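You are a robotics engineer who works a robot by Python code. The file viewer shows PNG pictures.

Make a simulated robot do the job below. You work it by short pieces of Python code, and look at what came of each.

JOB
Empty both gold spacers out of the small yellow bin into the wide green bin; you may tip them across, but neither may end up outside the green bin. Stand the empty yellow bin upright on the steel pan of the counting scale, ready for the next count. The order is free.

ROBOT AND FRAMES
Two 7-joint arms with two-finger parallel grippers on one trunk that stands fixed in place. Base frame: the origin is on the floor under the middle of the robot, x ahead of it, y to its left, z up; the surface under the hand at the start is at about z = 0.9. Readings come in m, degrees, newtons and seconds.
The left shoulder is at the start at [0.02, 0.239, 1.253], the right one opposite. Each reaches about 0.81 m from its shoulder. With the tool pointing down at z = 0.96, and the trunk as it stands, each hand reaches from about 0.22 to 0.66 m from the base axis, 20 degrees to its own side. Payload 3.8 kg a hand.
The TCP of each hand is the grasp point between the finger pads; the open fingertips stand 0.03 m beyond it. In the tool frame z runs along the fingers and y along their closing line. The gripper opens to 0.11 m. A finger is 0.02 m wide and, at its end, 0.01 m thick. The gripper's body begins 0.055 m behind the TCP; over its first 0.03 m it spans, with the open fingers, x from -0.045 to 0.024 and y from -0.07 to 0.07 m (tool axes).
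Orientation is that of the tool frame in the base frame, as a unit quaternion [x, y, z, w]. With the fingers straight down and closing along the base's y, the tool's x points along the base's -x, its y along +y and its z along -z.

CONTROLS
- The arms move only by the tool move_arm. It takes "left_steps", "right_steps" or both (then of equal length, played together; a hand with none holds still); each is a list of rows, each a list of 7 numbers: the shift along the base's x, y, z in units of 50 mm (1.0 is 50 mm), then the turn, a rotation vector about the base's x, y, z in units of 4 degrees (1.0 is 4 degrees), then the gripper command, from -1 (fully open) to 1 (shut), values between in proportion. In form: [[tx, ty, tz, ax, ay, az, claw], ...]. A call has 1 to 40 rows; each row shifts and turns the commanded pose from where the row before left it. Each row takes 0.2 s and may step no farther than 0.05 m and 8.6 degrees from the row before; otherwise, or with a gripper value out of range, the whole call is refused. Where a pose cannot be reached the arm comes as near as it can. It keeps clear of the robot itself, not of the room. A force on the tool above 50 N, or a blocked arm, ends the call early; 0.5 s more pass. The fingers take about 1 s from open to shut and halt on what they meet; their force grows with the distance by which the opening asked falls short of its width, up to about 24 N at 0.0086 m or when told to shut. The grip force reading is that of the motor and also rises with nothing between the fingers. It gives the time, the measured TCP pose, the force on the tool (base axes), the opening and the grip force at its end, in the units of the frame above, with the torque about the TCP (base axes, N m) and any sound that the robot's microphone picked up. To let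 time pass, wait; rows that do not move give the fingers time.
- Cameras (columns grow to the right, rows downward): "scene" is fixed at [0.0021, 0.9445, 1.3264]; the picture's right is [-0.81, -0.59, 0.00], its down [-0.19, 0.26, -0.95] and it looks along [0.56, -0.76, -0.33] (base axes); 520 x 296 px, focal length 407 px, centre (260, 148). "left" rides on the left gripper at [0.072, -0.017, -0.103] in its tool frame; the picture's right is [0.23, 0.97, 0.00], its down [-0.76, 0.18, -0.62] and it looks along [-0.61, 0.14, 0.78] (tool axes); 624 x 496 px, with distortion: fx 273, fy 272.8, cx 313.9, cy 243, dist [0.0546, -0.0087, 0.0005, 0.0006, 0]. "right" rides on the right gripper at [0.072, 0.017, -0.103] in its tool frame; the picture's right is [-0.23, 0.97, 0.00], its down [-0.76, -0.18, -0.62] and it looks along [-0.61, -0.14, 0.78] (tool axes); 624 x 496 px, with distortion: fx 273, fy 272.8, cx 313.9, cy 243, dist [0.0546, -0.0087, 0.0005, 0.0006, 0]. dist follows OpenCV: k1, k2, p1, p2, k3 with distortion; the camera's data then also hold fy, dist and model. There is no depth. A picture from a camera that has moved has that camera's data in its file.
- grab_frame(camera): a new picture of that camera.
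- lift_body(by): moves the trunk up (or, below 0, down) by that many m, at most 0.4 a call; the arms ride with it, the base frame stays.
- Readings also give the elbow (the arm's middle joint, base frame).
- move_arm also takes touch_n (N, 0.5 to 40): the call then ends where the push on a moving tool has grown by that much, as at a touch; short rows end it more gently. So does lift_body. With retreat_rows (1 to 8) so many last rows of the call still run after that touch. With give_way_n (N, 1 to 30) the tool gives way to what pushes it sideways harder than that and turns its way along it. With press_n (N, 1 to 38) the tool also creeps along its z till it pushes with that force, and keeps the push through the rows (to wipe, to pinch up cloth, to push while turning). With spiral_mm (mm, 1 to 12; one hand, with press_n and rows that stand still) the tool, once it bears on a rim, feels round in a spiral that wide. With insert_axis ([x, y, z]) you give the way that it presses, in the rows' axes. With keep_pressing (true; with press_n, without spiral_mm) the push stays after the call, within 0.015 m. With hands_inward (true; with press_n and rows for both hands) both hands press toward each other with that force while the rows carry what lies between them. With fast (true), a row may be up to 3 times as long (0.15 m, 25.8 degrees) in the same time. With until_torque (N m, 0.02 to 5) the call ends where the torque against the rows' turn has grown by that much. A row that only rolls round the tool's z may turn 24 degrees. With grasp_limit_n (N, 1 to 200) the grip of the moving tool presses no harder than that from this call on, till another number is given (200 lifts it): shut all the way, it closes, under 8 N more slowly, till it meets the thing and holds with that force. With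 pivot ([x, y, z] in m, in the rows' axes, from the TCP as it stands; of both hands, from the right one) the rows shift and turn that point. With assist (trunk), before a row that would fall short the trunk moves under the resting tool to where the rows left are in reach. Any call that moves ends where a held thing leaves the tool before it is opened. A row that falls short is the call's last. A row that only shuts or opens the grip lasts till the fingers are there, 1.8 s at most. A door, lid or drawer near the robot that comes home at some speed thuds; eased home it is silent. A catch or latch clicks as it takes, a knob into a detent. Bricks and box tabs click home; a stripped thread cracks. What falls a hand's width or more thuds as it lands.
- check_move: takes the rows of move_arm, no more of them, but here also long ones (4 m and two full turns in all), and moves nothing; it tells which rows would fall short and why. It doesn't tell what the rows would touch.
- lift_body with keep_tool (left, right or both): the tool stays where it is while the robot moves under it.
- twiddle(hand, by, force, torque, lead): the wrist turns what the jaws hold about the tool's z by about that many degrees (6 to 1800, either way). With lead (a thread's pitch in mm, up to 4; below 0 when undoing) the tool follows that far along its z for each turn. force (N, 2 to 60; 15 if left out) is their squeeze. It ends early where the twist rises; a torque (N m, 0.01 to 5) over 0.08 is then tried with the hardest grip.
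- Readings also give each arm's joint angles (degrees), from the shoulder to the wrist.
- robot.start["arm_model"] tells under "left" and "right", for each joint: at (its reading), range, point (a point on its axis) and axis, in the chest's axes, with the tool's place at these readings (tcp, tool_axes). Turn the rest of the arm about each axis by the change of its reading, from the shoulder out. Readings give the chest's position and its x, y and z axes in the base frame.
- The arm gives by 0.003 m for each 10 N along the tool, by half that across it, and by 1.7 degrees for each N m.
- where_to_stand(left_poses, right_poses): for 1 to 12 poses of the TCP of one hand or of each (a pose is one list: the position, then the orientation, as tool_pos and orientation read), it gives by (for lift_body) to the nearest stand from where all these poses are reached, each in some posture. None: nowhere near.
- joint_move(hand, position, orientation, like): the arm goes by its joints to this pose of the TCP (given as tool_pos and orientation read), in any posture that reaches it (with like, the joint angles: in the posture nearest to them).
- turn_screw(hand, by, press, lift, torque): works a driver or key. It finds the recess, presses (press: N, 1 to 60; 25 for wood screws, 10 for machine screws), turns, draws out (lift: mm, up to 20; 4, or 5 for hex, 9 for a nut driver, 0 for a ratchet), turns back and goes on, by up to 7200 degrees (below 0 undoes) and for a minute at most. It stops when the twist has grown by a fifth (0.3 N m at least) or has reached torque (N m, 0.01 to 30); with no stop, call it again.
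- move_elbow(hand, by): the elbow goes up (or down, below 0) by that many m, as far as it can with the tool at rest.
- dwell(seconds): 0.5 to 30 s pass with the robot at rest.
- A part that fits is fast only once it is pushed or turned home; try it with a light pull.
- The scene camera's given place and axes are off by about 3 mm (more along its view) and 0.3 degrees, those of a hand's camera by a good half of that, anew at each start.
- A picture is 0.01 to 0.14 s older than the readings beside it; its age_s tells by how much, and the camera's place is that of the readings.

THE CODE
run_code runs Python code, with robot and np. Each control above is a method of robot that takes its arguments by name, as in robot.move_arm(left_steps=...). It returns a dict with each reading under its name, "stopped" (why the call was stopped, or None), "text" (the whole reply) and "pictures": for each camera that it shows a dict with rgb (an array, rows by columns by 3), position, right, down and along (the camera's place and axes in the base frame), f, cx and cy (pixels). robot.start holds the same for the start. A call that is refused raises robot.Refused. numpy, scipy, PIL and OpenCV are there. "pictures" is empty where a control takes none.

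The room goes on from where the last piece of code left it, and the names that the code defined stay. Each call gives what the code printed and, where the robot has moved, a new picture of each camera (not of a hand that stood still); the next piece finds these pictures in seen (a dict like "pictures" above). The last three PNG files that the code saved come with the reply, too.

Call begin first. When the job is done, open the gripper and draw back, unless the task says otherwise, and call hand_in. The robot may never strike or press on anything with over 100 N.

Request:
begin()

```text
The code runs in /workdir/runs/start0.
time_s: 0.0
left_tool_pos: [0.337, 0.3856, 1.2104]
left_orientation: [0.0, 1.0, 0.0, 0.0]
left_ft_force: [-0.3, -0.5, 0.5]
left_ft_torque: [0.01, 0.04, 0.01]
left_grip_width: 0.11
left_finger_force: 0.0
left_joint angles: [90.8, 76.1, -62.4, 116.1, -76.5, 115.2, -137.0]
left_elbow: [0.1205, 0.5455, 1.2666]
right_tool_pos: [0.4216, 0.0244, 1.2136]
right_orientation: [0.0, 1.0, 0.0, 0.0]
right_ft_force: [0.1, -0.7, -0.8]
right_ft_torque: [0.02, 0.0, 0.0]
right_grip_width: 0.1099
right_finger_force: 0.1
right_joint angles: [97.7, 6.2, -72.7, 83.3, -84.2, 108.8, -100.8]
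right_elbow: [0.3389, -0.2471, 1.3039]
trunk travel left (down, up): [-0.35, 0.22]
chest position: [-0.0, 0.0002, 1.2524]
chest axes: [[1.0, 0.0, 0.0], [0.0, 1.0, 0.0], [0.0, 0.0, 1.0]]
at 0 s; pictures: scene, right, left
```

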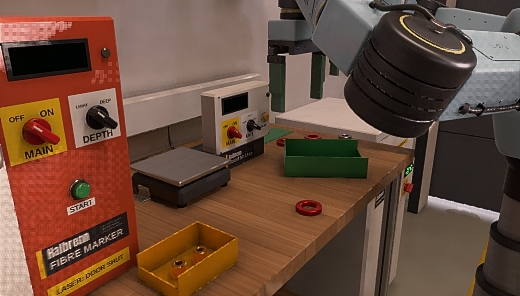

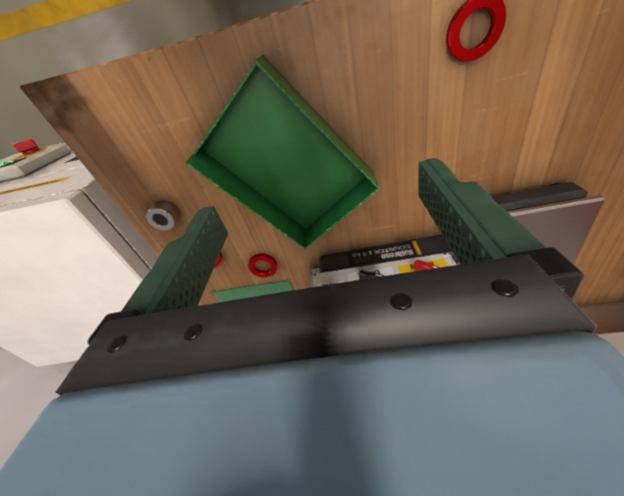

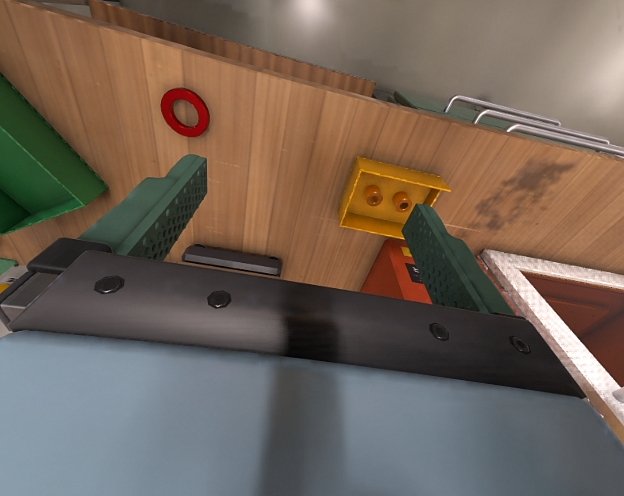

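```python
import cv2, json
from PIL import Image
print(robot.start.keys())
for k,p in robot.start['pictures'].items():
    print(k,{a:b for a,b in p.items() if a!='rgb'})
print(robot.start['arm_model'])
P0=robot.start['pictures']
for k in P0:
    Image.fromarray(P0[k]['rgb']).resize((P0[k]['rgb'].shape[1]*3 if k=='scene' else 1248, P0[k]['rgb'].shape[0]*3 if k=='scene' else 992),Image.BICUBIC).save(f's0_{k}.png')
```

```text
dict_keys(['stopped', 'text', 'time_s', 'left_tool_pos', 'left_orientation', 'left_ft_force', 'left_ft_torque', 'left_grip_width', 'left_finger_force', 'left_joint angles', 'left_elbow', 'right_tool_pos', 'right_orientation', 'right_ft_force', 'right_ft_torque', 'right_grip_width', 'right_finger_force', 'right_joint angles', 'right_elbow', 'trunk travel left (down, up)', 'chest position', 'chest axes', 'pictures', 'arm_model'])
scene {'position': array([0.0021, 0.9445, 1.3264]), 'right': array([-0.8084, -0.5886,  0.    ]), 'down': array([-0.1919,  0.2636, -0.9453]), 'along': array([ 0.5564, -0.7643, -0.3261]), 'f': 406.6, 'cx': 260.0, 'cy': 148.0, 'age_s': 0.106}
right {'position': array([0.3492, 0.0404, 1.3171]), 'right': array([0.2264, 0.9741, 0.0014]), 'down': array([ 0.7616, -0.1779,  0.6231]), 'along': array([ 0.6071, -0.14  , -0.7822]), 'f': 273.0, 'cx': 313.9, 'cy': 243.0, 'fy': 272.8, 'dist': array([ 0.0546, -0.0087,  0.0005,  0.0006,  0.    ]), 'model': 'radial', 'age_s': 0.042}
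left {'position': array([0.2642, 0.3676, 1.3145]), 'right': array([-0.2269,  0.9739, -0.0022]), 'down': array([0.7614, 0.1788, 0.6231]), 'along': array([ 0.6073,  0.1397, -0.7821]), 'f': 273.0, 'cx': 313.9, 'cy': 243.0, 'fy': 272.8, 'dist': array([ 0.0546, -0.0087,  0.0005,  0.0006,  0.    ]), 'model': 'radial', 'age_s': 0.025}
{'left': {'at': [90.77, 76.14, -62.35, 116.07, -76.47, 115.16, -136.99], 'range': [[-66.0, 170.0], [-23.0, 147.0], [-147.0, 147.0], [2.0, 144.0], [-164.0, 164.0], [-115.0, 115.0], [-172.0, 172.0]], 'point': [[0.02, 0.1698, 0.0], [0.02, 0.2388, 0.0], [0.0432, 0.3327, 0.0003], [0.1225, 0.5455, 0.0151], [0.203, 0.5098, 0.0619], [0.3368, 0.3848, 0.1481], [0.3369, 0.3848, 0.0931]], 'axis': [[0.0, -1.0, 0.0], [-0.0134, 0.0, 0.9999], [-0.2396, -0.9709, -0.0032], [0.4624, -0.1112, -0.8797], [-0.6615, 0.6174, -0.4257], [0.6822, 0.7311, 0.0002], [-0.0006, 0.0003, 1.0]], 'slides': [False, False, False, False, False, False, False], 'tcp': [0.3369, 0.3848, -0.0419], 'tool_axes': [[-1.0, 0.0001, -0.0006], [0.0001, 1.0, -0.0003], [0.0006, -0.0003, -1.0]]}, 'right': {'at': [97.67, 6.23, -72.69, 83.32, -84.19, 108.79, -100.79], 'range': [[-66.0, 170.0], [-23.0, 147.0], [-147.0, 147.0], [2.0, 144.0], [-164.0, 164.0], [-115.0, 115.0], [-172.0, 172.0]], 'point': [[0.02, -0.1698, 0.0], [0.02, -0.2388, 0.0], [0.1153, -0.2493, 0.0128], [0.3395, -0.2457, 0.0519], [0.3851, -0.1636, 0.0854], [0.421, 0.0246, 0.1506], [0.421, 0.0246, 0.0956]], 'axis': [[0.0, -1.0, 0.0], [0.1334, 0.0, -0.9911], [0.9852, -0.1086, 0.1326], [-0.1594, -0.2958, 0.9419], [0.1773, 0.93, 0.3221], [-0.9823, 0.1872, 0.0], [0.0, 0.0, -1.0]], 'slides': [False, False, False, False, False, False, False], 'tcp': [0.421, 0.0246, -0.0394], 'tool_axes': [[-1.0, 0.0, 0.0], [0.0, 1.0, 0.0], [0.0, 0.0, -1.0]]}}
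at 0 s; pictures: s0_scene.png, s0_right.png, s0_left.png
```

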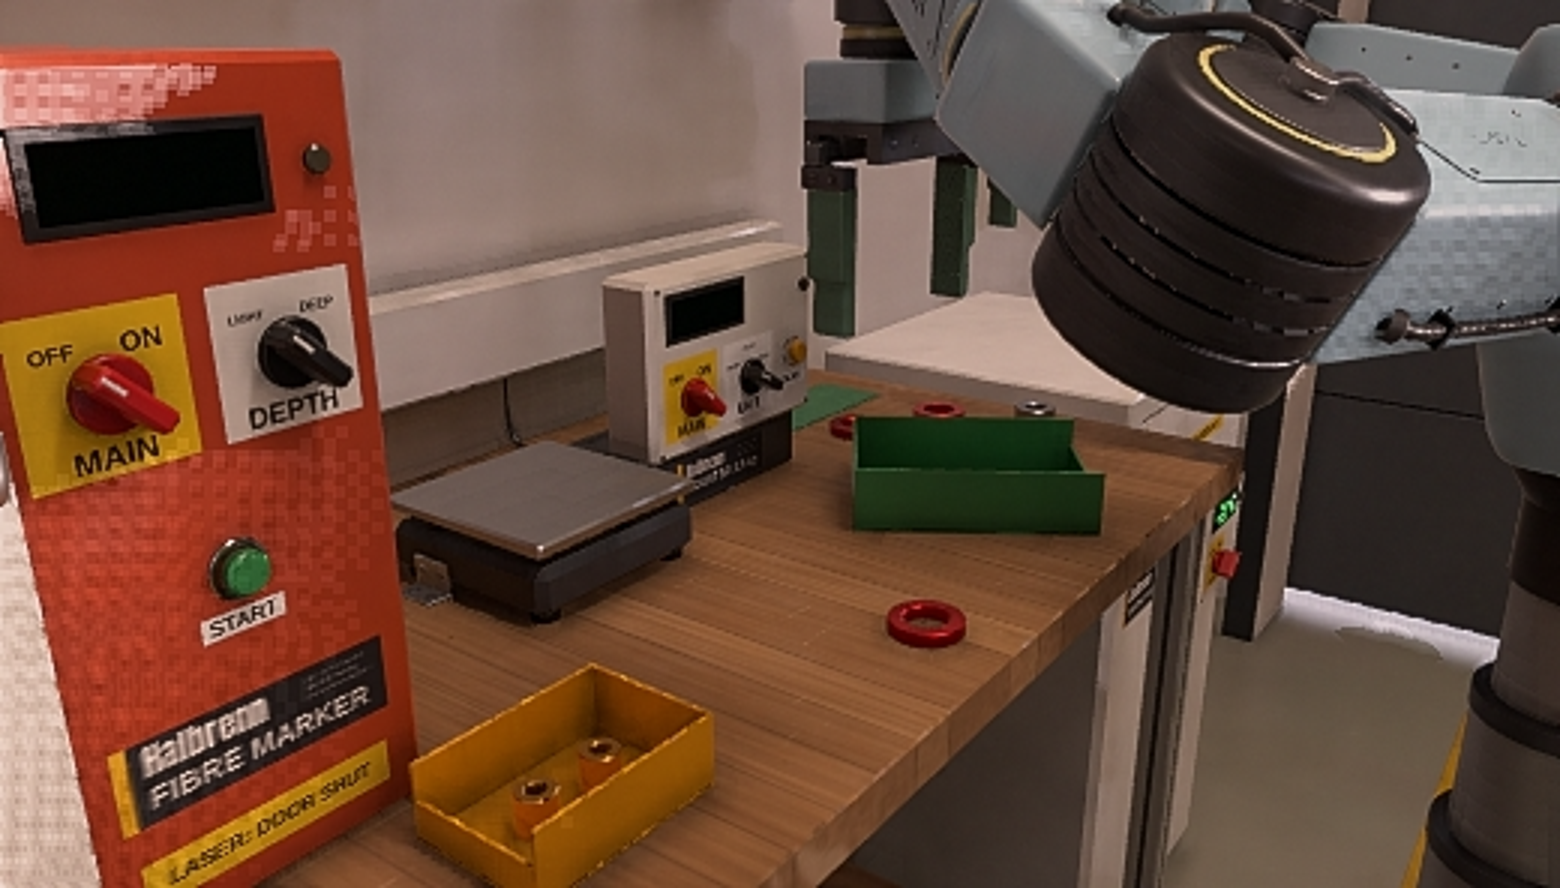

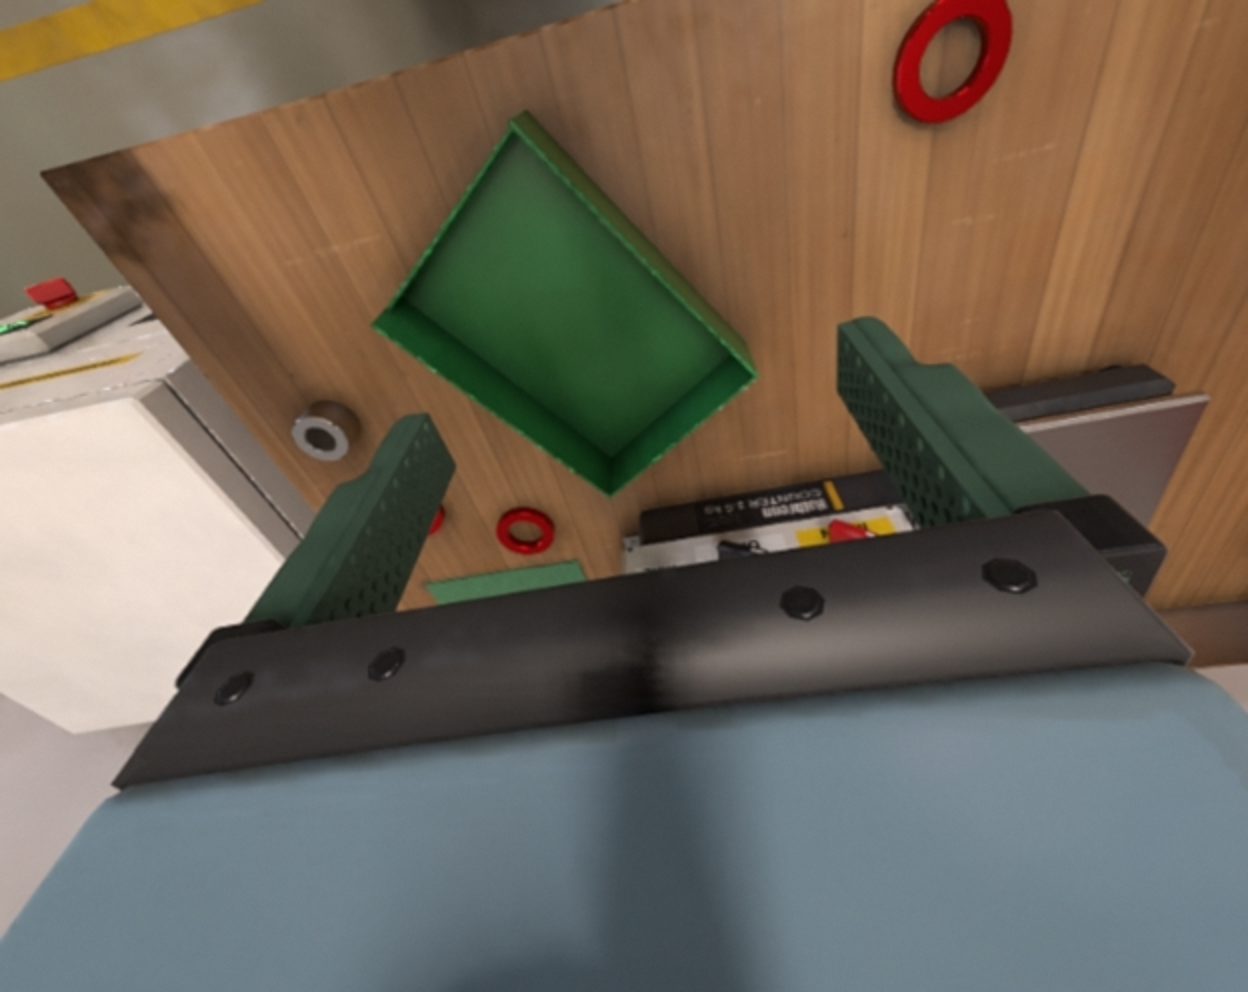

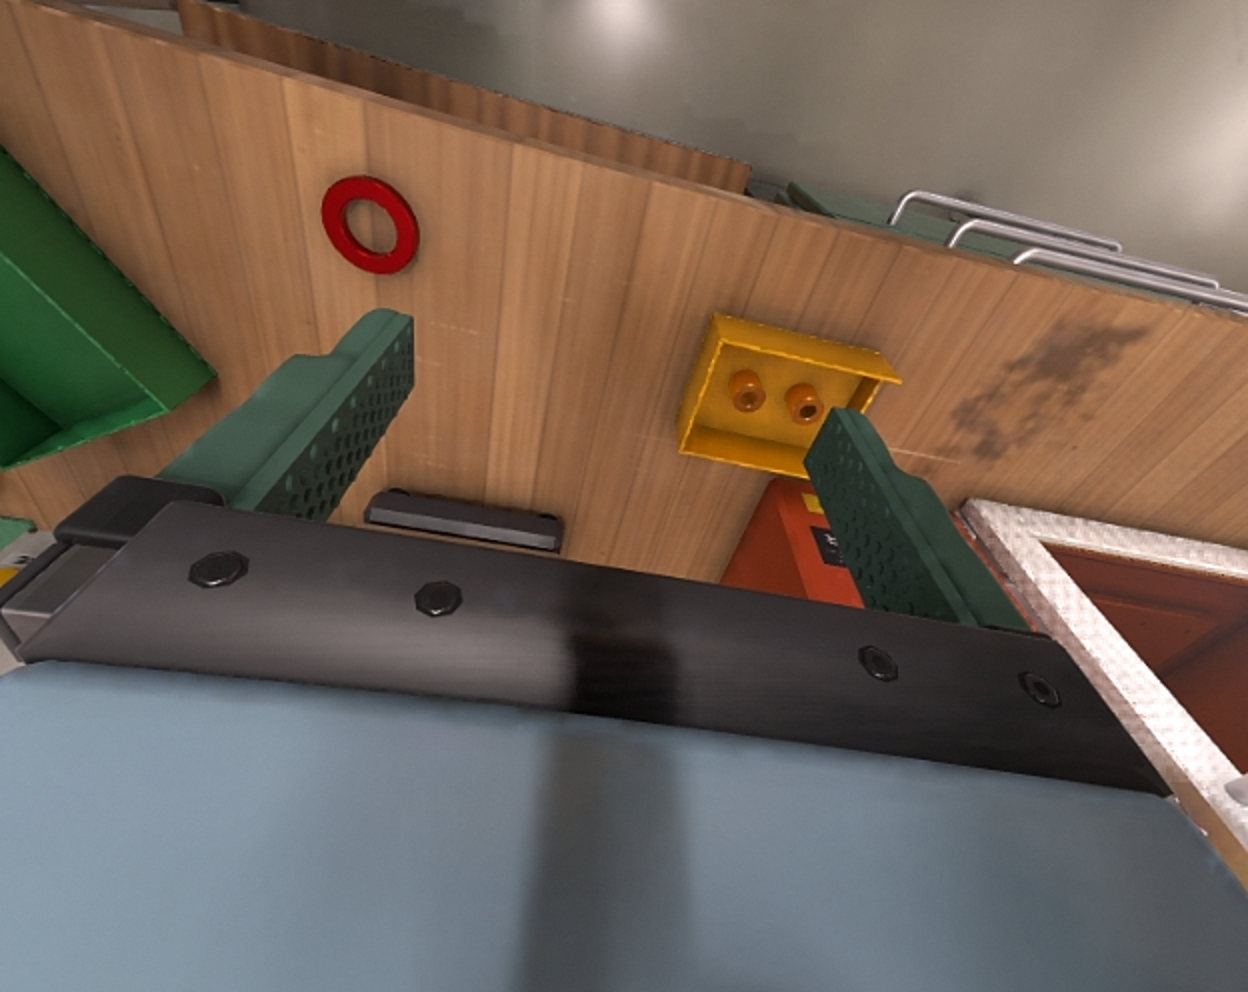

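```python
from scipy.spatial.transform import Rotation as R
np.set_printoptions(precision=4,suppress=True)
def Kd(p):
    K=np.array([[p['f'],0,p['cx']],[0,p.get('fy',p['f']),p['cy']],[0,0,1.]])
    d=np.array(p.get('dist',np.zeros(5)),float)
    return K,d
def ray(p,uv):
    K,d=Kd(p)
    n=cv2.undistortPoints(np.array([[uv]],float),K,d)[0,0]
    v=n[0]*np.array(p['right'])+n[1]*np.array(p['down'])+np.array(p['along'])
    return np.array(p['position']),v/np.linalg.norm(v)
def onz(p,uv,z):
    o,v=ray(p,uv); return o+v*(z-o[2])/v[2]
def proj(p,X):
    K,d=Kd(p); X=np.atleast_2d(X)-np.array(p['position'])
    C=np.stack([X@p['right'],X@p['down'],X@p['along']],1)
    return cv2.projectPoints(C,np.zeros(3),np.zeros(3),K,d)[0][:,0]
def tri(*obs):
    A=np.zeros((3,3));b=np.zeros(3);rs=[]
    for p,uv in obs:
        o,v=ray(p,uv);M=np.eye(3)-np.outer(v,v);A+=M;b+=M@o;rs.append((o,M))
    X=np.linalg.solve(A,b)
    return X,[round(float(np.linalg.norm(M@(X-o))),4) for o,M in rs]
def crop(p,box,s,name,grid=0):
    im=Image.fromarray(p['rgb']).crop(box); im=im.resize((im.width*s,im.height*s),Image.BICUBIC)
    if grid:
        from PIL import ImageDraw
        d=ImageDraw.Draw(im)
        for x in range((box[0]//grid+1)*grid,box[2],grid):
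            X=(x-box[0]+.5)*s; d.line([(X,0),(X,8)],fill=(255,255,255)); d.text((X+2,8),str(x),fill=(255,255,255))
        for y in range((box[1]//grid+1)*grid,box[3],grid):
            Y=(y-box[1]+.5)*s; d.line([(0,Y),(8,Y)],fill=(255,255,255)); d.text((10,Y-4),str(y),fill=(255,255,255))
    im.save(name)
S,L,Rr=P0['scene'],P0['left'],P0['right']
s=lambda x,y:(S,(x/3-1/3,y/3-1/3)); l=lambda x,y:(L,(x/2-.25,y/2-.25)); r=lambda x,y:(Rr,(x/2-.25,y/2-.25))
print('ring',tri(s(926,617),l(370,224),r(953,55)))
print('yellow far-right top',tri(s(592,664),l(681,452)))
print('yellow near-right top',tri(s(712,712),l(722,338)))
print('yellow near-left top',tri(s(533,829),l(901,381)))
print('spacer1',tri(s(600,748),l(749,398)))
print('spacer2',tri(s(537,791),l(807,409)))
print('green',tri(s(853,470),r(755,375),l(170,410)))
print('green',tri(s(1104,474),r(512,122)))
print('green',tri(s(1073,420),r(374,324)))
print('green',tri(s(855,418),r(611,495),l(3,468)))
print('pan',tri(s(540,548),r(1208,397)))
for uv in [(390,496),(547,441),(690,482),(540,548)]:
    print(onz(*s(*uv),0.955))
print('marker',onz(*s(416,790),0.9),onz(*l(775,480),0.9))
```

```text
ring (array([0.3984, 0.2185, 0.9084]), [0.0017, 0.0008, 0.0024])
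yellow far-right top (array([0.5007, 0.4654, 0.9478]), [0.0029, 0.0029])
yellow near-right top (array([0.4022, 0.466 , 0.9478]), [0.0018, 0.0018])
yellow near-left top (array([0.4048, 0.6038, 0.9483]), [0.0018, 0.0018])
spacer1 (array([0.4523, 0.509 , 0.9273]), [0.0022, 0.0022])
spacer2 (array([0.4523, 0.5587, 0.9259]), [0.002, 0.002])
green (array([0.5489, 0.0876, 0.9549]), [0.0023, 0.0016, 0.0013])
green (array([ 0.3654, -0.0299,  0.9543]), [0.003, 0.003])
green (array([ 0.4513, -0.162 ,  0.9536]), [0.0032, 0.0032])
green (array([ 0.6317, -0.0424,  0.9566]), [0.0049, 0.0032, 0.0034])
pan (array([0.6307, 0.3856, 0.9661]), [0.0039, 0.0039])
[0.8224 0.371  0.955 ]
[0.8209 0.1945 0.955 ]
[0.6416 0.1987 0.955 ]
[0.6425 0.372  0.955 ]
marker [0.5367 0.5755 0.9   ] [0.5462 0.5765 0.9   ]
at 0 s; pictures: none, as the robot has not moved
```

```python
ST=dict(robot.start)
def upd(r):
    for k,v in r.items():
        if k not in('pictures',): ST[k]=v
    return r
GR={'left':-1.0,'right':-1.0}
def pose(h): return np.array(ST[h+'_tool_pos']),R.from_quat(ST[h+'_orientation'])
DOWN=R.from_quat([0,1,0,0])
def ori(yaw=0,pitch=0,roll=0):
    # pitch>0: fingers lean to forward (+x before yaw)
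    return R.from_euler('z',yaw,degrees=True)*R.from_euler('y',-pitch,degrees=True)*R.from_euler('x',roll,degrees=True)*DOWN
def g_of(w): return float(np.clip(1-2*w/0.11,-1,1))
def rows_to(p0,r0,p1,r1,g,step=0.025,ang=5,n=None):
    d=np.array(p1)-p0; rv=(r1*r0.inv()).as_rotvec(degrees=True)
    if n is None: n=max(1,int(np.ceil(max(np.linalg.norm(d)/step,np.linalg.norm(rv)/ang))))
    return [list(d/n/0.05)+list(rv/n/4)+[g] for _ in range(n)]
def path(h,wps,g=None,**k):
    p,r=pose(h); rows=[]
    g=GR[h] if g is None else g
    for p1,r1 in wps:
        r1=r if r1 is None else r1
        rows+=rows_to(p,r,p1,r1,g,**k); p,r=np.array(p1),r1
    return [[float(x) for x in row] for row in rows]
def show(h):
    p,r=pose(h)
    print(h,'pos',p,'z',r.as_matrix()[:,2],'y',r.as_matrix()[:,1],'w',ST[h+'_grip_width'],'ff',ST[h+'_finger_force'],'F',ST[h+'_ft_force'],'T',ST[h+'_ft_torque'],'J',ST[h+'_joint angles'],'elb',ST[h+'_elbow'],'stopped',ST['stopped'])
def go(h,wps,g=None,step=0.025,ang=5,**kw):
    rows=path(h,wps,g,step=step,ang=ang)
    if g is not None: GR[h]=g
    for i in range(0,len(rows),40):
        r=upd(robot.move_arm(**{h+'_steps':rows[i:i+40]},**kw))
        if r['stopped']: break
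    show(h); return r
def chk(h,wps):
    r=robot.check_move(**{h+'_steps':path(h,wps,step=0.05,ang=8)}); print(r['text'])
def onx(p,uv,x):
    o,v=ray(p,uv); return o+v*(x-o[0])/v[0]
for n,uv in dict(depth=(293,350),main=(108,395),start=(238,568),topR=(335,55),botR=(416,790),led=(315,158)).items():
    print(n,onx(*s(*uv),0.54))
chk('right',[([0.36,-0.30,1.21],ori())])
chk('left',[([0.42,0.42,1.12],ori())])
for pit in (0,20,30,40,50):
    q=list(ori(0,pit).as_quat())
    print(pit,robot.where_to_stand(left_poses=[[0.70,0.22,1.02]+q])['text'],robot.where_to_stand(left_poses=[[0.72,0.29,1.02]+q])['text'])
```

```text
depth [0.54   0.6142 1.1746]
main [0.54   0.7047 1.1734]
start [0.54   0.6592 1.0737]
topR [0.54   0.5715 1.3123]
botR [0.54   0.5732 0.8973]
led [0.54   0.5891 1.2651]
every row is in reach
every row is in reach
0 by: None by: None
20 by: None by: None
30 by: 0.0 by: None
40 by: -0.1 by: -0.1
50 by: -0.1 by: -0.1
at 0 s; pictures: scene
```

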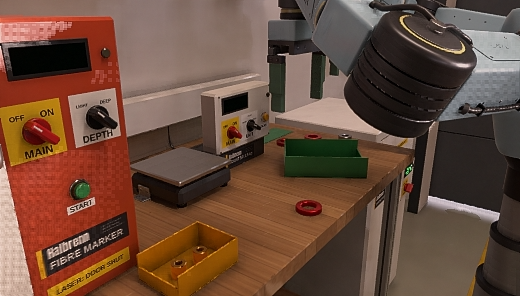

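```python
r=go('right',[([0.36,-0.30,1.21],ori())]); R1=r['pictures'].get('right')
r=go('left',[([0.44,0.29,1.16],ori(0,30))]); L1=robot.grab_frame(camera='left')['pictures']['left']
crop(L1,(0,0,624,496),2,'L1.png',50)
```

```text
right pos [ 0.3583 -0.2988  1.2087] z [ 0.     0.002 -1.   ] y [0.    1.    0.002] w 0.1099 ff 0.0 F [-0.9, -0.2, 0.2] T [-0.02, 0.02, 0.02] J [105.4, 64.6, -80.6, 117.4, -72.7, 107.3, -124.0] elb [0.1783, -0.5183, 1.3039] stopped None
left pos [0.4391 0.2878 1.1625] z [ 0.4986 -0.0009 -0.8668] y [-0.0033  1.     -0.003 ] w 0.11 ff 0.0 F [-0.3, -0.2, -0.5] T [0.0, 0.02, -0.03] J [81.8, 65.7, -65.6, 125.6, -108.3, 89.6, -123.2] elb [0.1769, 0.521, 1.2435] stopped None
at 5 s; pictures: scene, right, left, L1.png
```

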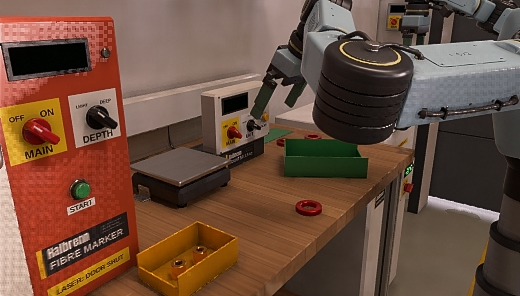

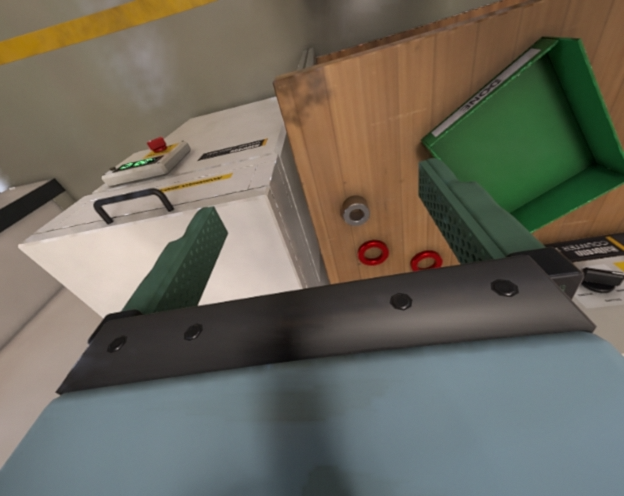

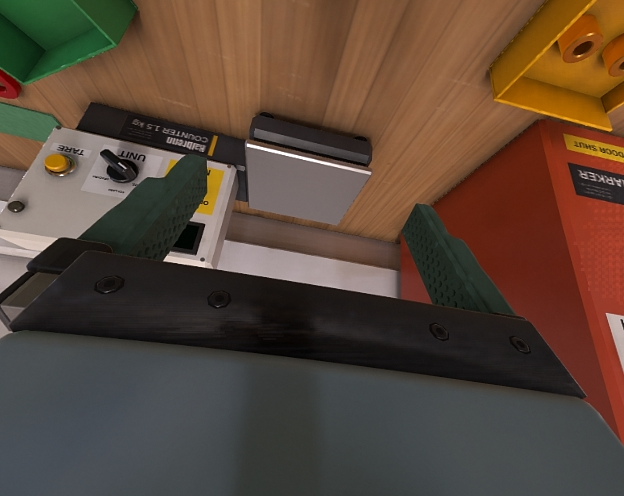

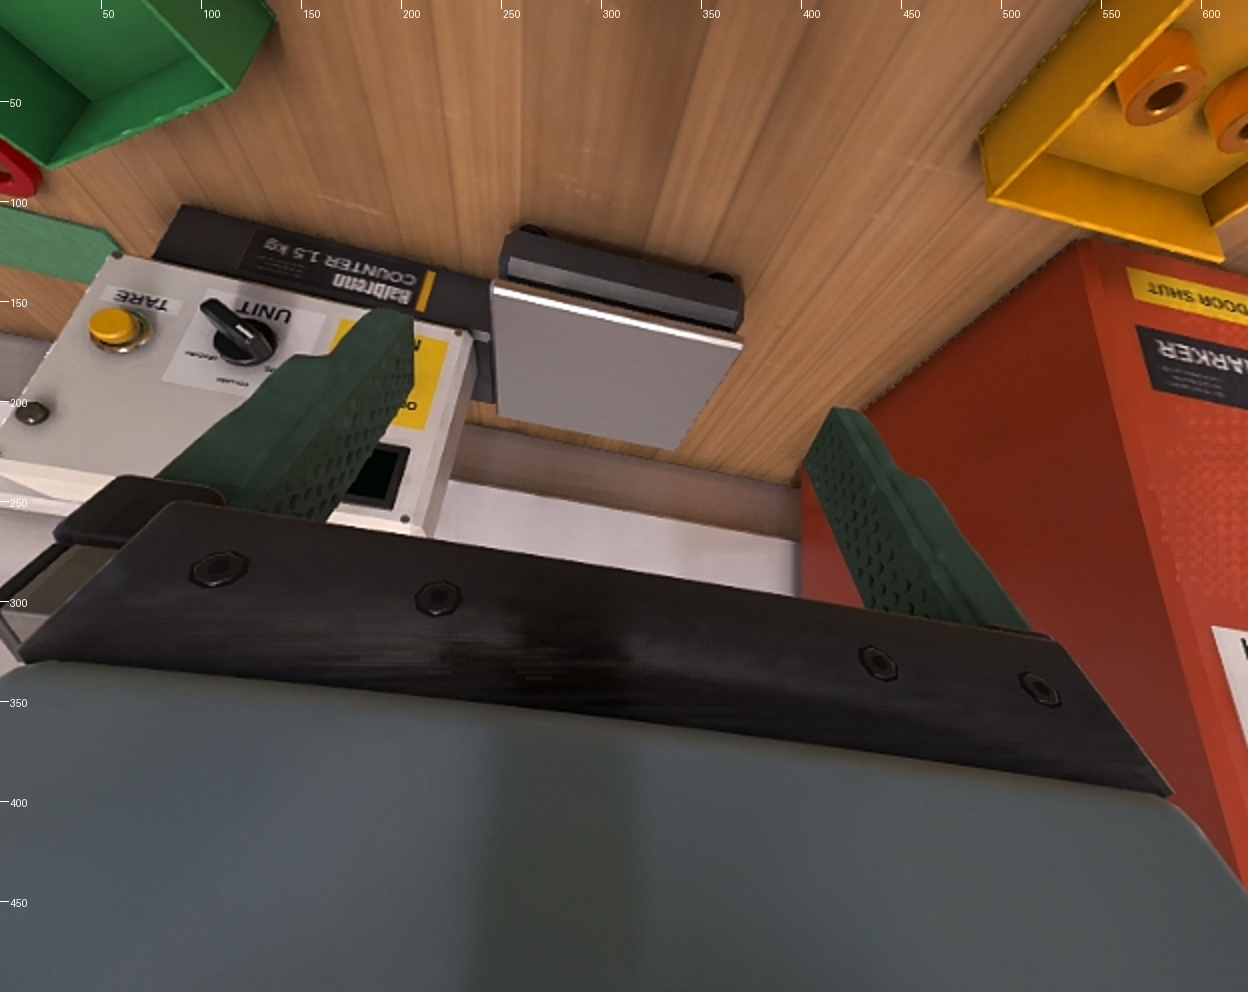

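```python
l1=lambda x,y:(L1,(x/2-.25,y/2-.25))
print('pan NL',tri(s(540,548),r_:=(Rr,(603.75,198.25)),l1(742,348)))
print('pan NR',tri(s(690,482),l1(492,290)))
print('pan FL',tri(s(390,496),l1(677,449)))
print('pan FR',tri(s(547,441),l1(499,413)))
print('sp1',tri(l(749,398),l1(1166,95),s(600,748)))
print('yfr',tri(l(681,452),l1(990,200),s(592,664)))
print('yfl',tri(l1(1223,261),s(411,764)))
print('marker',tri(l1(1082,240),l(775,480)))
res=go('left',[([0.44,0.47,1.07],ori(0,0))]); L2=robot.grab_frame(camera='left')['pictures']['left']
crop(L2,(250,20,624,300),4,'L2.png',20)
```

```text
pan NL (array([0.631 , 0.3861, 0.9671]), [0.0049, 0.0029, 0.0021])
pan NR (array([0.6346, 0.2098, 0.9625]), [0.0031, 0.0031])
pan FL (array([0.7994, 0.3881, 0.9684]), [0.0027, 0.0027])
pan FR (array([0.8034, 0.2119, 0.9658]), [0.0026, 0.0026])
sp1 (array([0.4525, 0.5093, 0.928 ]), [0.0016, 0.0011, 0.0027])
yfr (array([0.5012, 0.4656, 0.9483]), [0.0022, 0.0015, 0.0037])
yfl (array([0.5013, 0.6028, 0.9486]), [0.0025, 0.0025])
marker (array([0.5462, 0.5767, 0.8993]), [0.0004, 0.0004])
left pos [0.4399 0.4698 1.07  ] z [-0.    -0.004 -1.   ] y [ 0.004  1.    -0.004] w 0.11 ff 0.1 F [-0.1, -0.1, -0.1] T [-0.02, 0.0, -0.02] J [75.1, 71.0, -70.4, 90.2, -94.6, 95.4, -162.2] elb [0.1492, 0.5351, 1.2339] stopped None
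at 7 s; pictures: scene, left, L2.png
```

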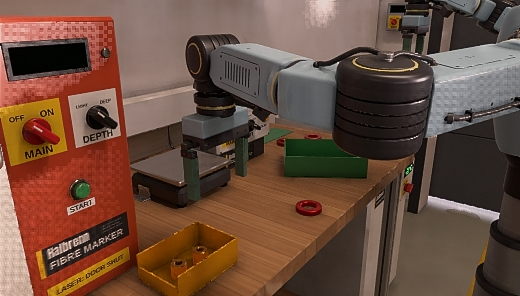

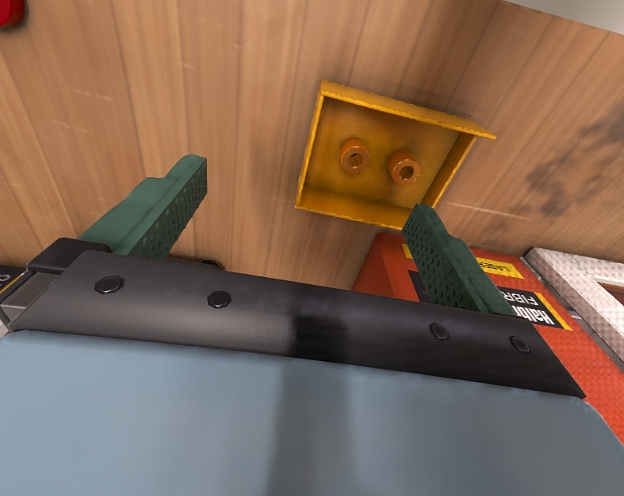

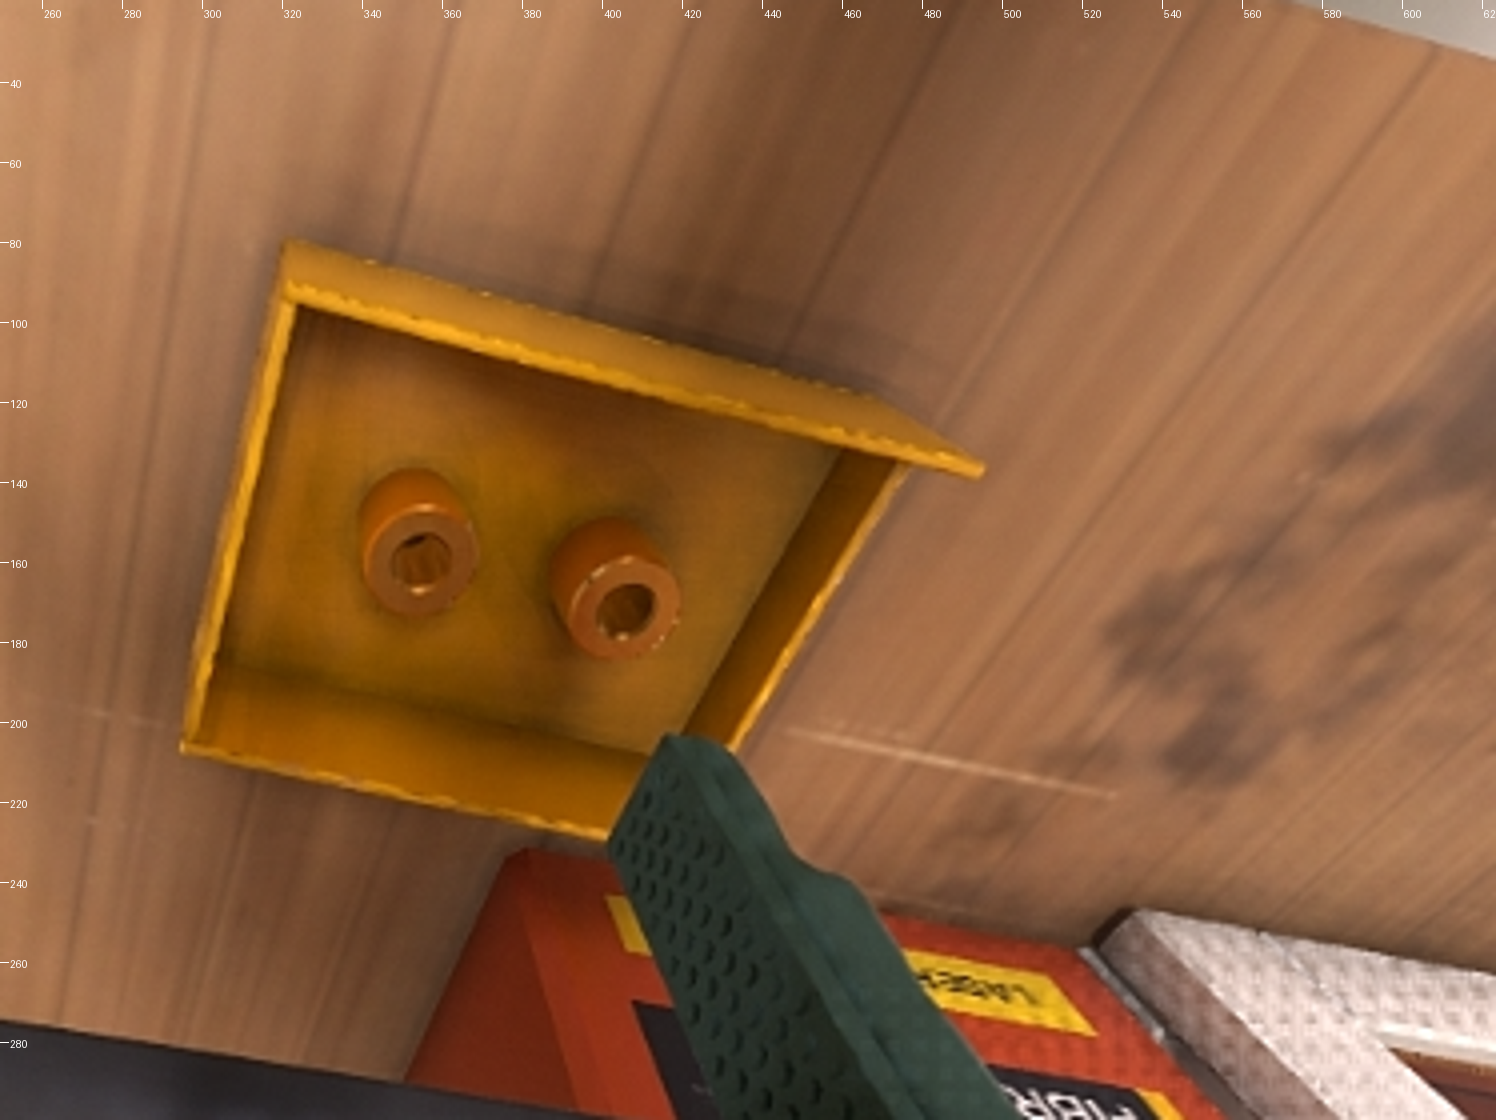

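```python
l2=lambda x,y:(L2,(250+x/4-.375,20+y/4-.375))
print('sp1',tri(l(749,398),l1(1166,95),l2(420,563)))
print('sp2',tri(l(807,409),l2(625,609)))
print('yfr',tri(l(681,452),l1(990,200),l2(183,750)))
print('ynr',tri(l(722,338),l2(285,284)))
print('ynl',tri(l(901,381),l2(984,467)))
print('bottom nr',onz(*l2(286,240),0.9),'bottom nl',onz(*l2(872,398),0.9))
for uv in [(363,563),(478,563),(420,512),(420,614),(568,609),(682,609),(420,563),(625,609)]:
    print(uv,onz(*l2(*uv),0.928))
for uv in [(183,750),(285,284),(984,467),(297,303),(600,840),(200,742)]:
    print(uv,onz(*l2(*uv),0.949))
print('low front', [onz(*l2(908,468),z) for z in (0.92,0.925,0.93)])
```

```text
sp1 (array([0.4533, 0.5089, 0.93  ]), [0.0003, 0.0007, 0.0008])
sp2 (array([0.4593, 0.5647, 0.9159]), [0.0002, 0.0002])
yfr (array([0.501 , 0.4646, 0.9519]), [0.0011, 0.0005, 0.0007])
ynr (array([0.4031, 0.4651, 0.9517]), [0.001, 0.001])
ynl (array([0.4061, 0.6043, 0.9493]), [0.0, 0.0])
bottom nr [0.4043 0.4656 0.9   ] bottom nl [0.4061 0.6039 0.9   ]
(363, 563) [0.4577 0.4964 0.928 ]
(478, 563) [0.4519 0.522  0.928 ]
(420, 512) [0.4438 0.5054 0.928 ]
(420, 614) [0.4666 0.513  0.928 ]
(568, 609) [0.4579 0.5463 0.928 ]
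(682, 609) [0.4522 0.572  0.928 ]
(420, 563) [0.4548 0.5091 0.928 ]
(625, 609) [0.455  0.5592 0.928 ]
(183, 750) [0.5028 0.464  0.949 ]
(285, 284) [0.4043 0.4646 0.949 ]
(984, 467) [0.4061 0.6045 0.949 ]
(297, 303) [0.4067 0.4674 0.949 ]
(600, 840) [0.5053 0.57   0.949 ]
(200, 742) [0.4998 0.4675 0.949 ]
low front [array([0.4146, 0.6086, 0.92  ]), array([0.4137, 0.6055, 0.925 ]), array([0.4127, 0.6023, 0.93  ])]
at 7 s; pictures: none, as the robot has not moved
```

```python
OP=ori(90,20); ZP=OP.as_matrix()[:,2]; print(ZP)
sp1=np.array([0.4538,0.509,0.919]); sp2=np.array([0.4545,0.559,0.919])
G1=sp1-0.021*ZP; G2=sp2-0.021*ZP; print(G1,G2)
chk('left',[(G1-0.07*ZP,OP),(G1,OP),(G1+[0,-0.02,0.1],OP),([0.46,0.25,1.05],ori(30,20)),([0.50,-0.02,1.03],ori(-20,20)),([0.50,-0.02,0.94],ori(-20,20))])
chk('left',[(G2-0.07*ZP,OP),(G2,OP)])
res=go('left',[([0.44,0.46,1.05],OP),(G1+[0,0,0.06],OP)],g=g_of(0.048)); L3=robot.grab_frame(camera='left')['pictures']['left']
crop(L3,(130,20,504,300),4,'L3.png',20)
```

```text
[ 0.      0.342  -0.9397]
[0.4538 0.5018 0.9387] [0.4545 0.5518 0.9387]
every row is in reach
every row is in reach
left pos [0.4551 0.5016 0.9966] z [-0.0042  0.3384 -0.941 ] y [-1.     -0.0007  0.0042] w 0.0473 ff 0.0 F [-0.1, -0.1, 0.6] T [0.01, 0.0, 0.01] J [66.3, 65.5, -72.1, 88.4, -117.8, 93.6, -68.1] elb [0.1704, 0.5203, 1.204] stopped None
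at 12 s; pictures: scene, left, L3.png
```

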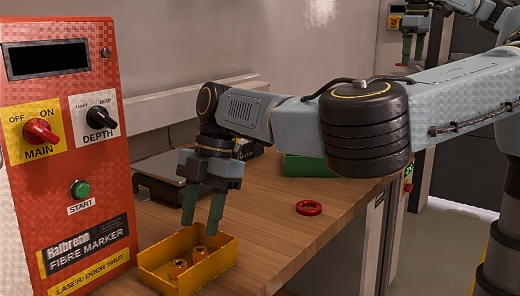

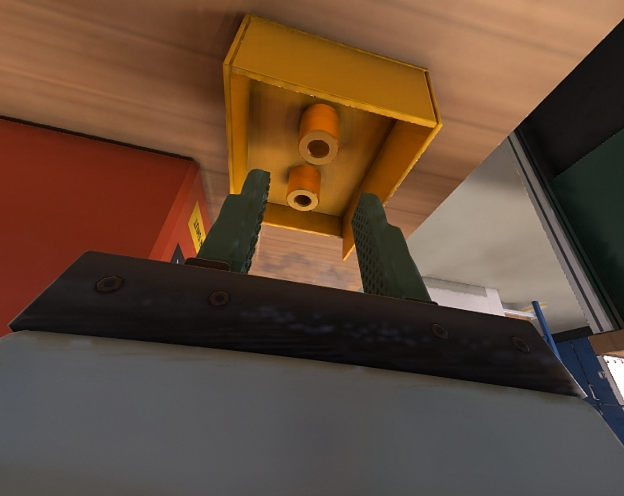

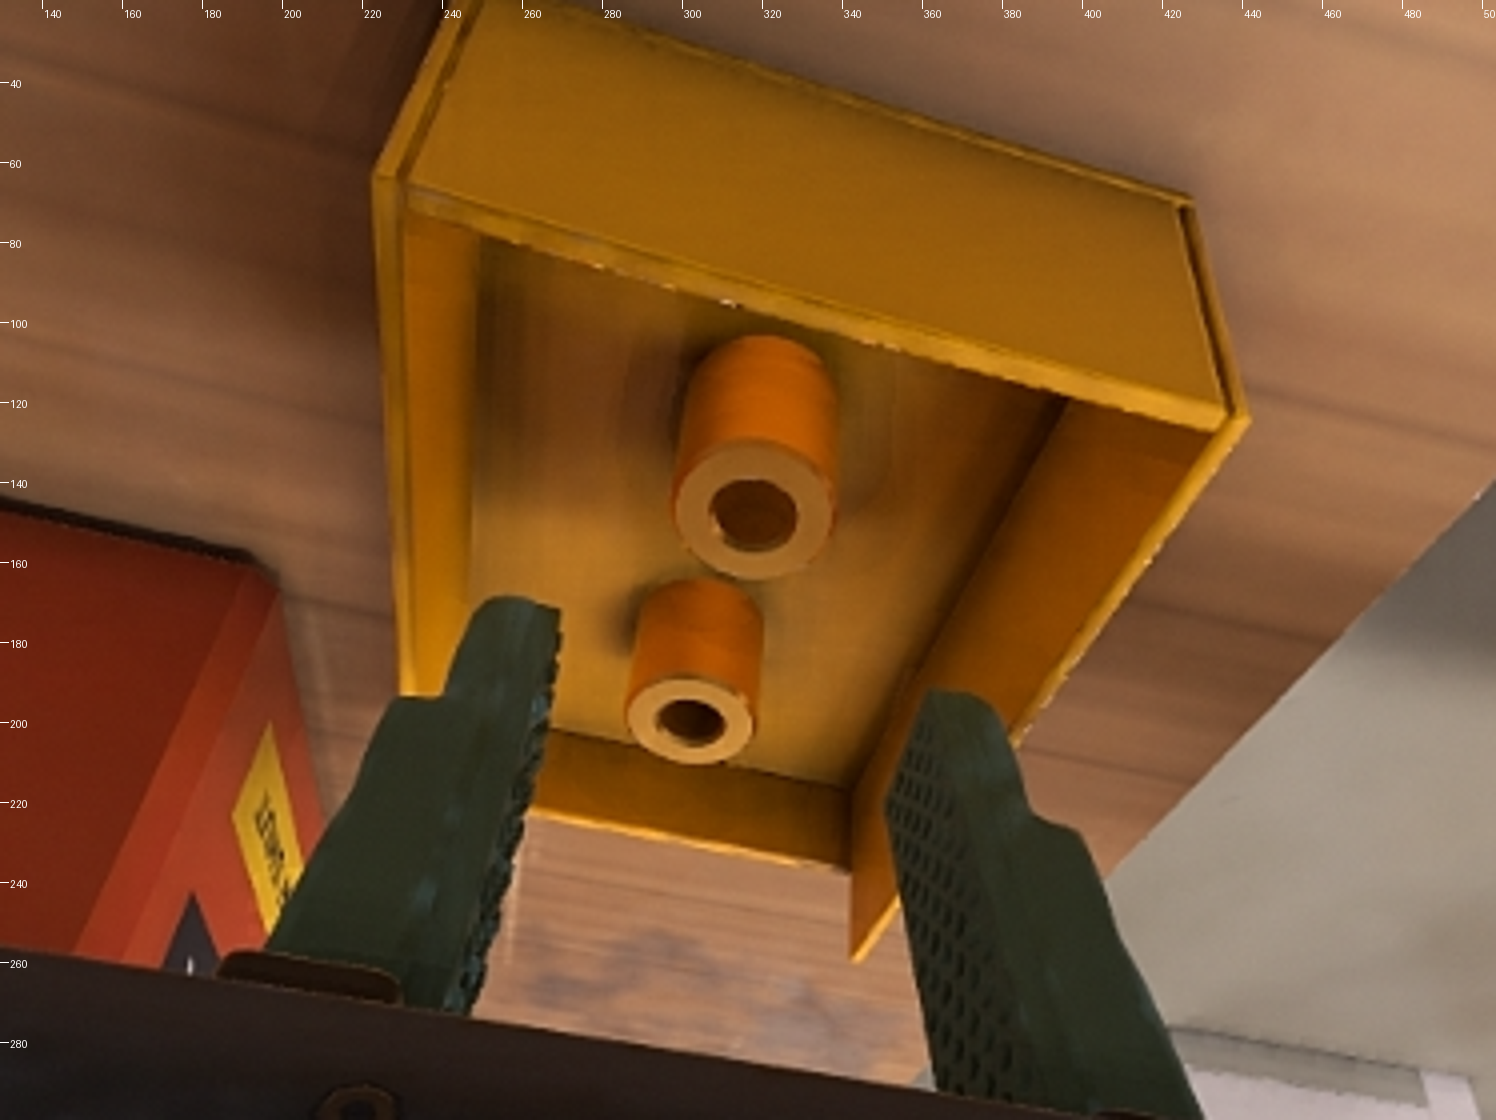

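```python
l3=lambda x,y:(L3,(130+x/4-.375,20+y/4-.375))
print('sp1',tri(l3(754,512),l2(420,563),l1(1166,95)),onz(*l3(754,512),0.929))
print('sp2',tri(l3(691,720),l2(625,609)),onz(*l3(691,720),0.929))
print('ynl',tri(l3(855,962),l2(984,467)))
print('ynr',tri(l3(1250,418),l2(285,284)))
print('yfr',tri(l3(373,176),l2(183,750)))
print('ynr bot',tri(l3(1193,198),l2(286,240)))
p,rr=pose('left')
for sy in(-1,1):
  for sx in (-1,1):
    X=p+rr.apply([0.01*sx,sy*ST['left_grip_width']/2,0.03]); print(sx,sy,X,(proj(L3,X)[0]-[130,20]+.375)*4)
```

```text
sp1 (array([0.4541, 0.5096, 0.9295]), [0.0014, 0.0009, 0.0011]) [0.4548 0.5114 0.929 ]
sp2 (array([0.455 , 0.5587, 0.9308]), [0.0011, 0.0011]) [0.4555 0.5619 0.929 ]
ynl (array([0.4071, 0.6046, 0.9506]), [0.0015, 0.0015])
ynr (array([0.4046, 0.4654, 0.951 ]), [0.0011, 0.0011])
yfr (array([0.5028, 0.4645, 0.9508]), [0.0011, 0.0011])
ynr bot (array([0.4045, 0.4661, 0.9021]), [0.0007, 0.0007])
-1 -1 [0.4786 0.5212 0.9717] [551.6124 733.1138]
1 -1 [0.4786 0.5024 0.9649] [570.578  599.7005]
-1 1 [0.4313 0.5211 0.9719] [876.321  797.4748]
1 1 [0.4313 0.5023 0.9651] [921.981  675.7063]
at 12 s; pictures: none, as the robot has not moved
```

```python
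sp1=np.array([0.4543,0.5098,0.920]); sp2=np.array([0.455,0.5595,0.920])
G1=sp1-0.021*ZP; G2=sp2-0.021*ZP
res=go('left',[(G1,OP)],step=0.01,touch_n=5)
def grip(h,g,n=1,**kw):
    GR[h]=g
    r=upd(robot.move_arm(**{h+'_steps':[[0,0,0,0,0,0,g]]*n},**kw)); show(h); return r
if not res['stopped']:
    res=grip('left',1.0,3,grasp_limit_n=15)
print(res['text'])
```

```text
left pos [0.4544 0.5048 0.9417] z [ 0.0009  0.3467 -0.938 ] y [-1.     -0.0025 -0.0019] w 0.0473 ff 0.0 F [0.2, 0.6, 0.4] T [0.0, 0.03, 0.02] J [61.9, 63.5, -75.7, 84.7, -120.2, 85.4, -66.3] elb [0.1741, 0.5141, 1.1864] stopped None
left pos [0.4544 0.5049 0.9417] z [ 0.0023  0.3454 -0.9385] y [-1.     -0.0023 -0.0033] w 0.0244 ff 12.9 F [0.1, 0.3, 0.3] T [-0.01, 0.03, 0.0] J [61.9, 63.5, -75.7, 84.7, -120.2, 85.4, -66.3] elb [0.1741, 0.5141, 1.1864] stopped None
time_s: 16.4
left_tool_pos: [0.4544, 0.5049, 0.9417]
left_orientation: [0.697, -0.695, -0.123, -0.125]
left_ft_force: [0.1, 0.3, 0.3]
left_mean force: [0.05, -0.11, -0.03]
left_ft_torque: [-0.01, 0.03, 0.0]
left_grip_width: 0.0244
left_finger_force: 12.9
left_joint angles: [61.9, 63.5, -75.7, 84.7, -120.2, 85.4, -66.3]
left_elbow: [0.1741, 0.5141, 1.1864]
right_tool_pos: [0.3581, -0.299, 1.2087]
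right_orientation: [0.0, 1.0, 0.0, 0.0]
right_ft_force: [-0.1, -0.6, -0.9]
right_mean force: [0.11, -0.05, 0.18]
right_ft_torque: [0.0, 0.02, 0.01]
right_grip_width: 0.1099
right_finger_force: 0.1
right_joint angles: [104.7, 64.9, -80.9, 118.0, -73.4, 106.5, -124.0]
right_elbow: [0.1778, -0.5191, 1.308]
left joints allow a turn about the tool's z of: [110.0, -260.0]
trunk travel left (down, up): [-0.354, 0.216]
chest position: [-0.0011, -0.0008, 1.2589]
chest axes: [[1.0, 0.0, 0.0], [0.0, 1.0, 0.0], [0.0, 0.0, 1.0]]
at 16 s; pictures: scene, left
```

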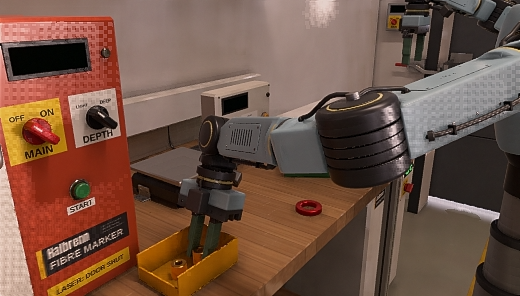

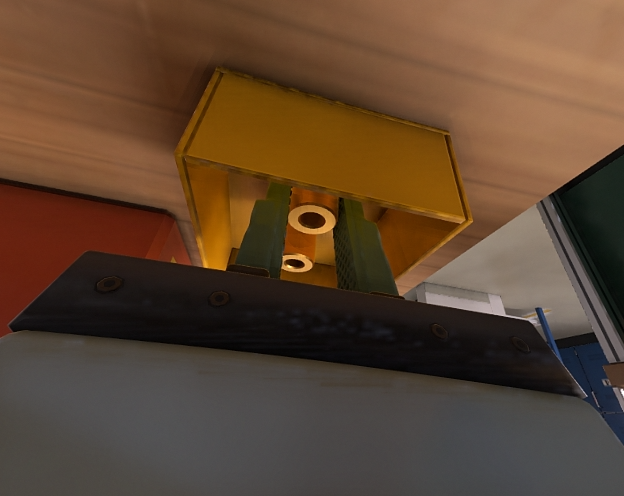

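```python
pg1,rg1=pose('left')
res=go('left',[(pg1+[0,0,0.05],OP),(pg1+[0,-0.02,0.10],OP)],step=0.015,grasp_limit_n=20)
crop(res['pictures']['left'] if 'left' in res['pictures'] else robot.grab_frame(camera='left')['pictures']['left'],(130,20,504,300),3,'L.png',20)
```

```text
left pos [0.4532 0.4899 1.0239] z [ 0.0028  0.3454 -0.9385] y [-1.      0.0005 -0.0028] w 0.0001 ff 18.5 F [0.7, 1.1, 0.0] T [-0.01, -0.05, -0.01] J [69.3, 66.0, -71.3, 91.6, -116.7, 97.9, -66.9] elb [0.1681, 0.5214, 1.2075] stopped stopped in row 8 (left hand): the held thing left the tool; the commanded pose is now the measured one
at 19 s; pictures: scene, left, L.png
```

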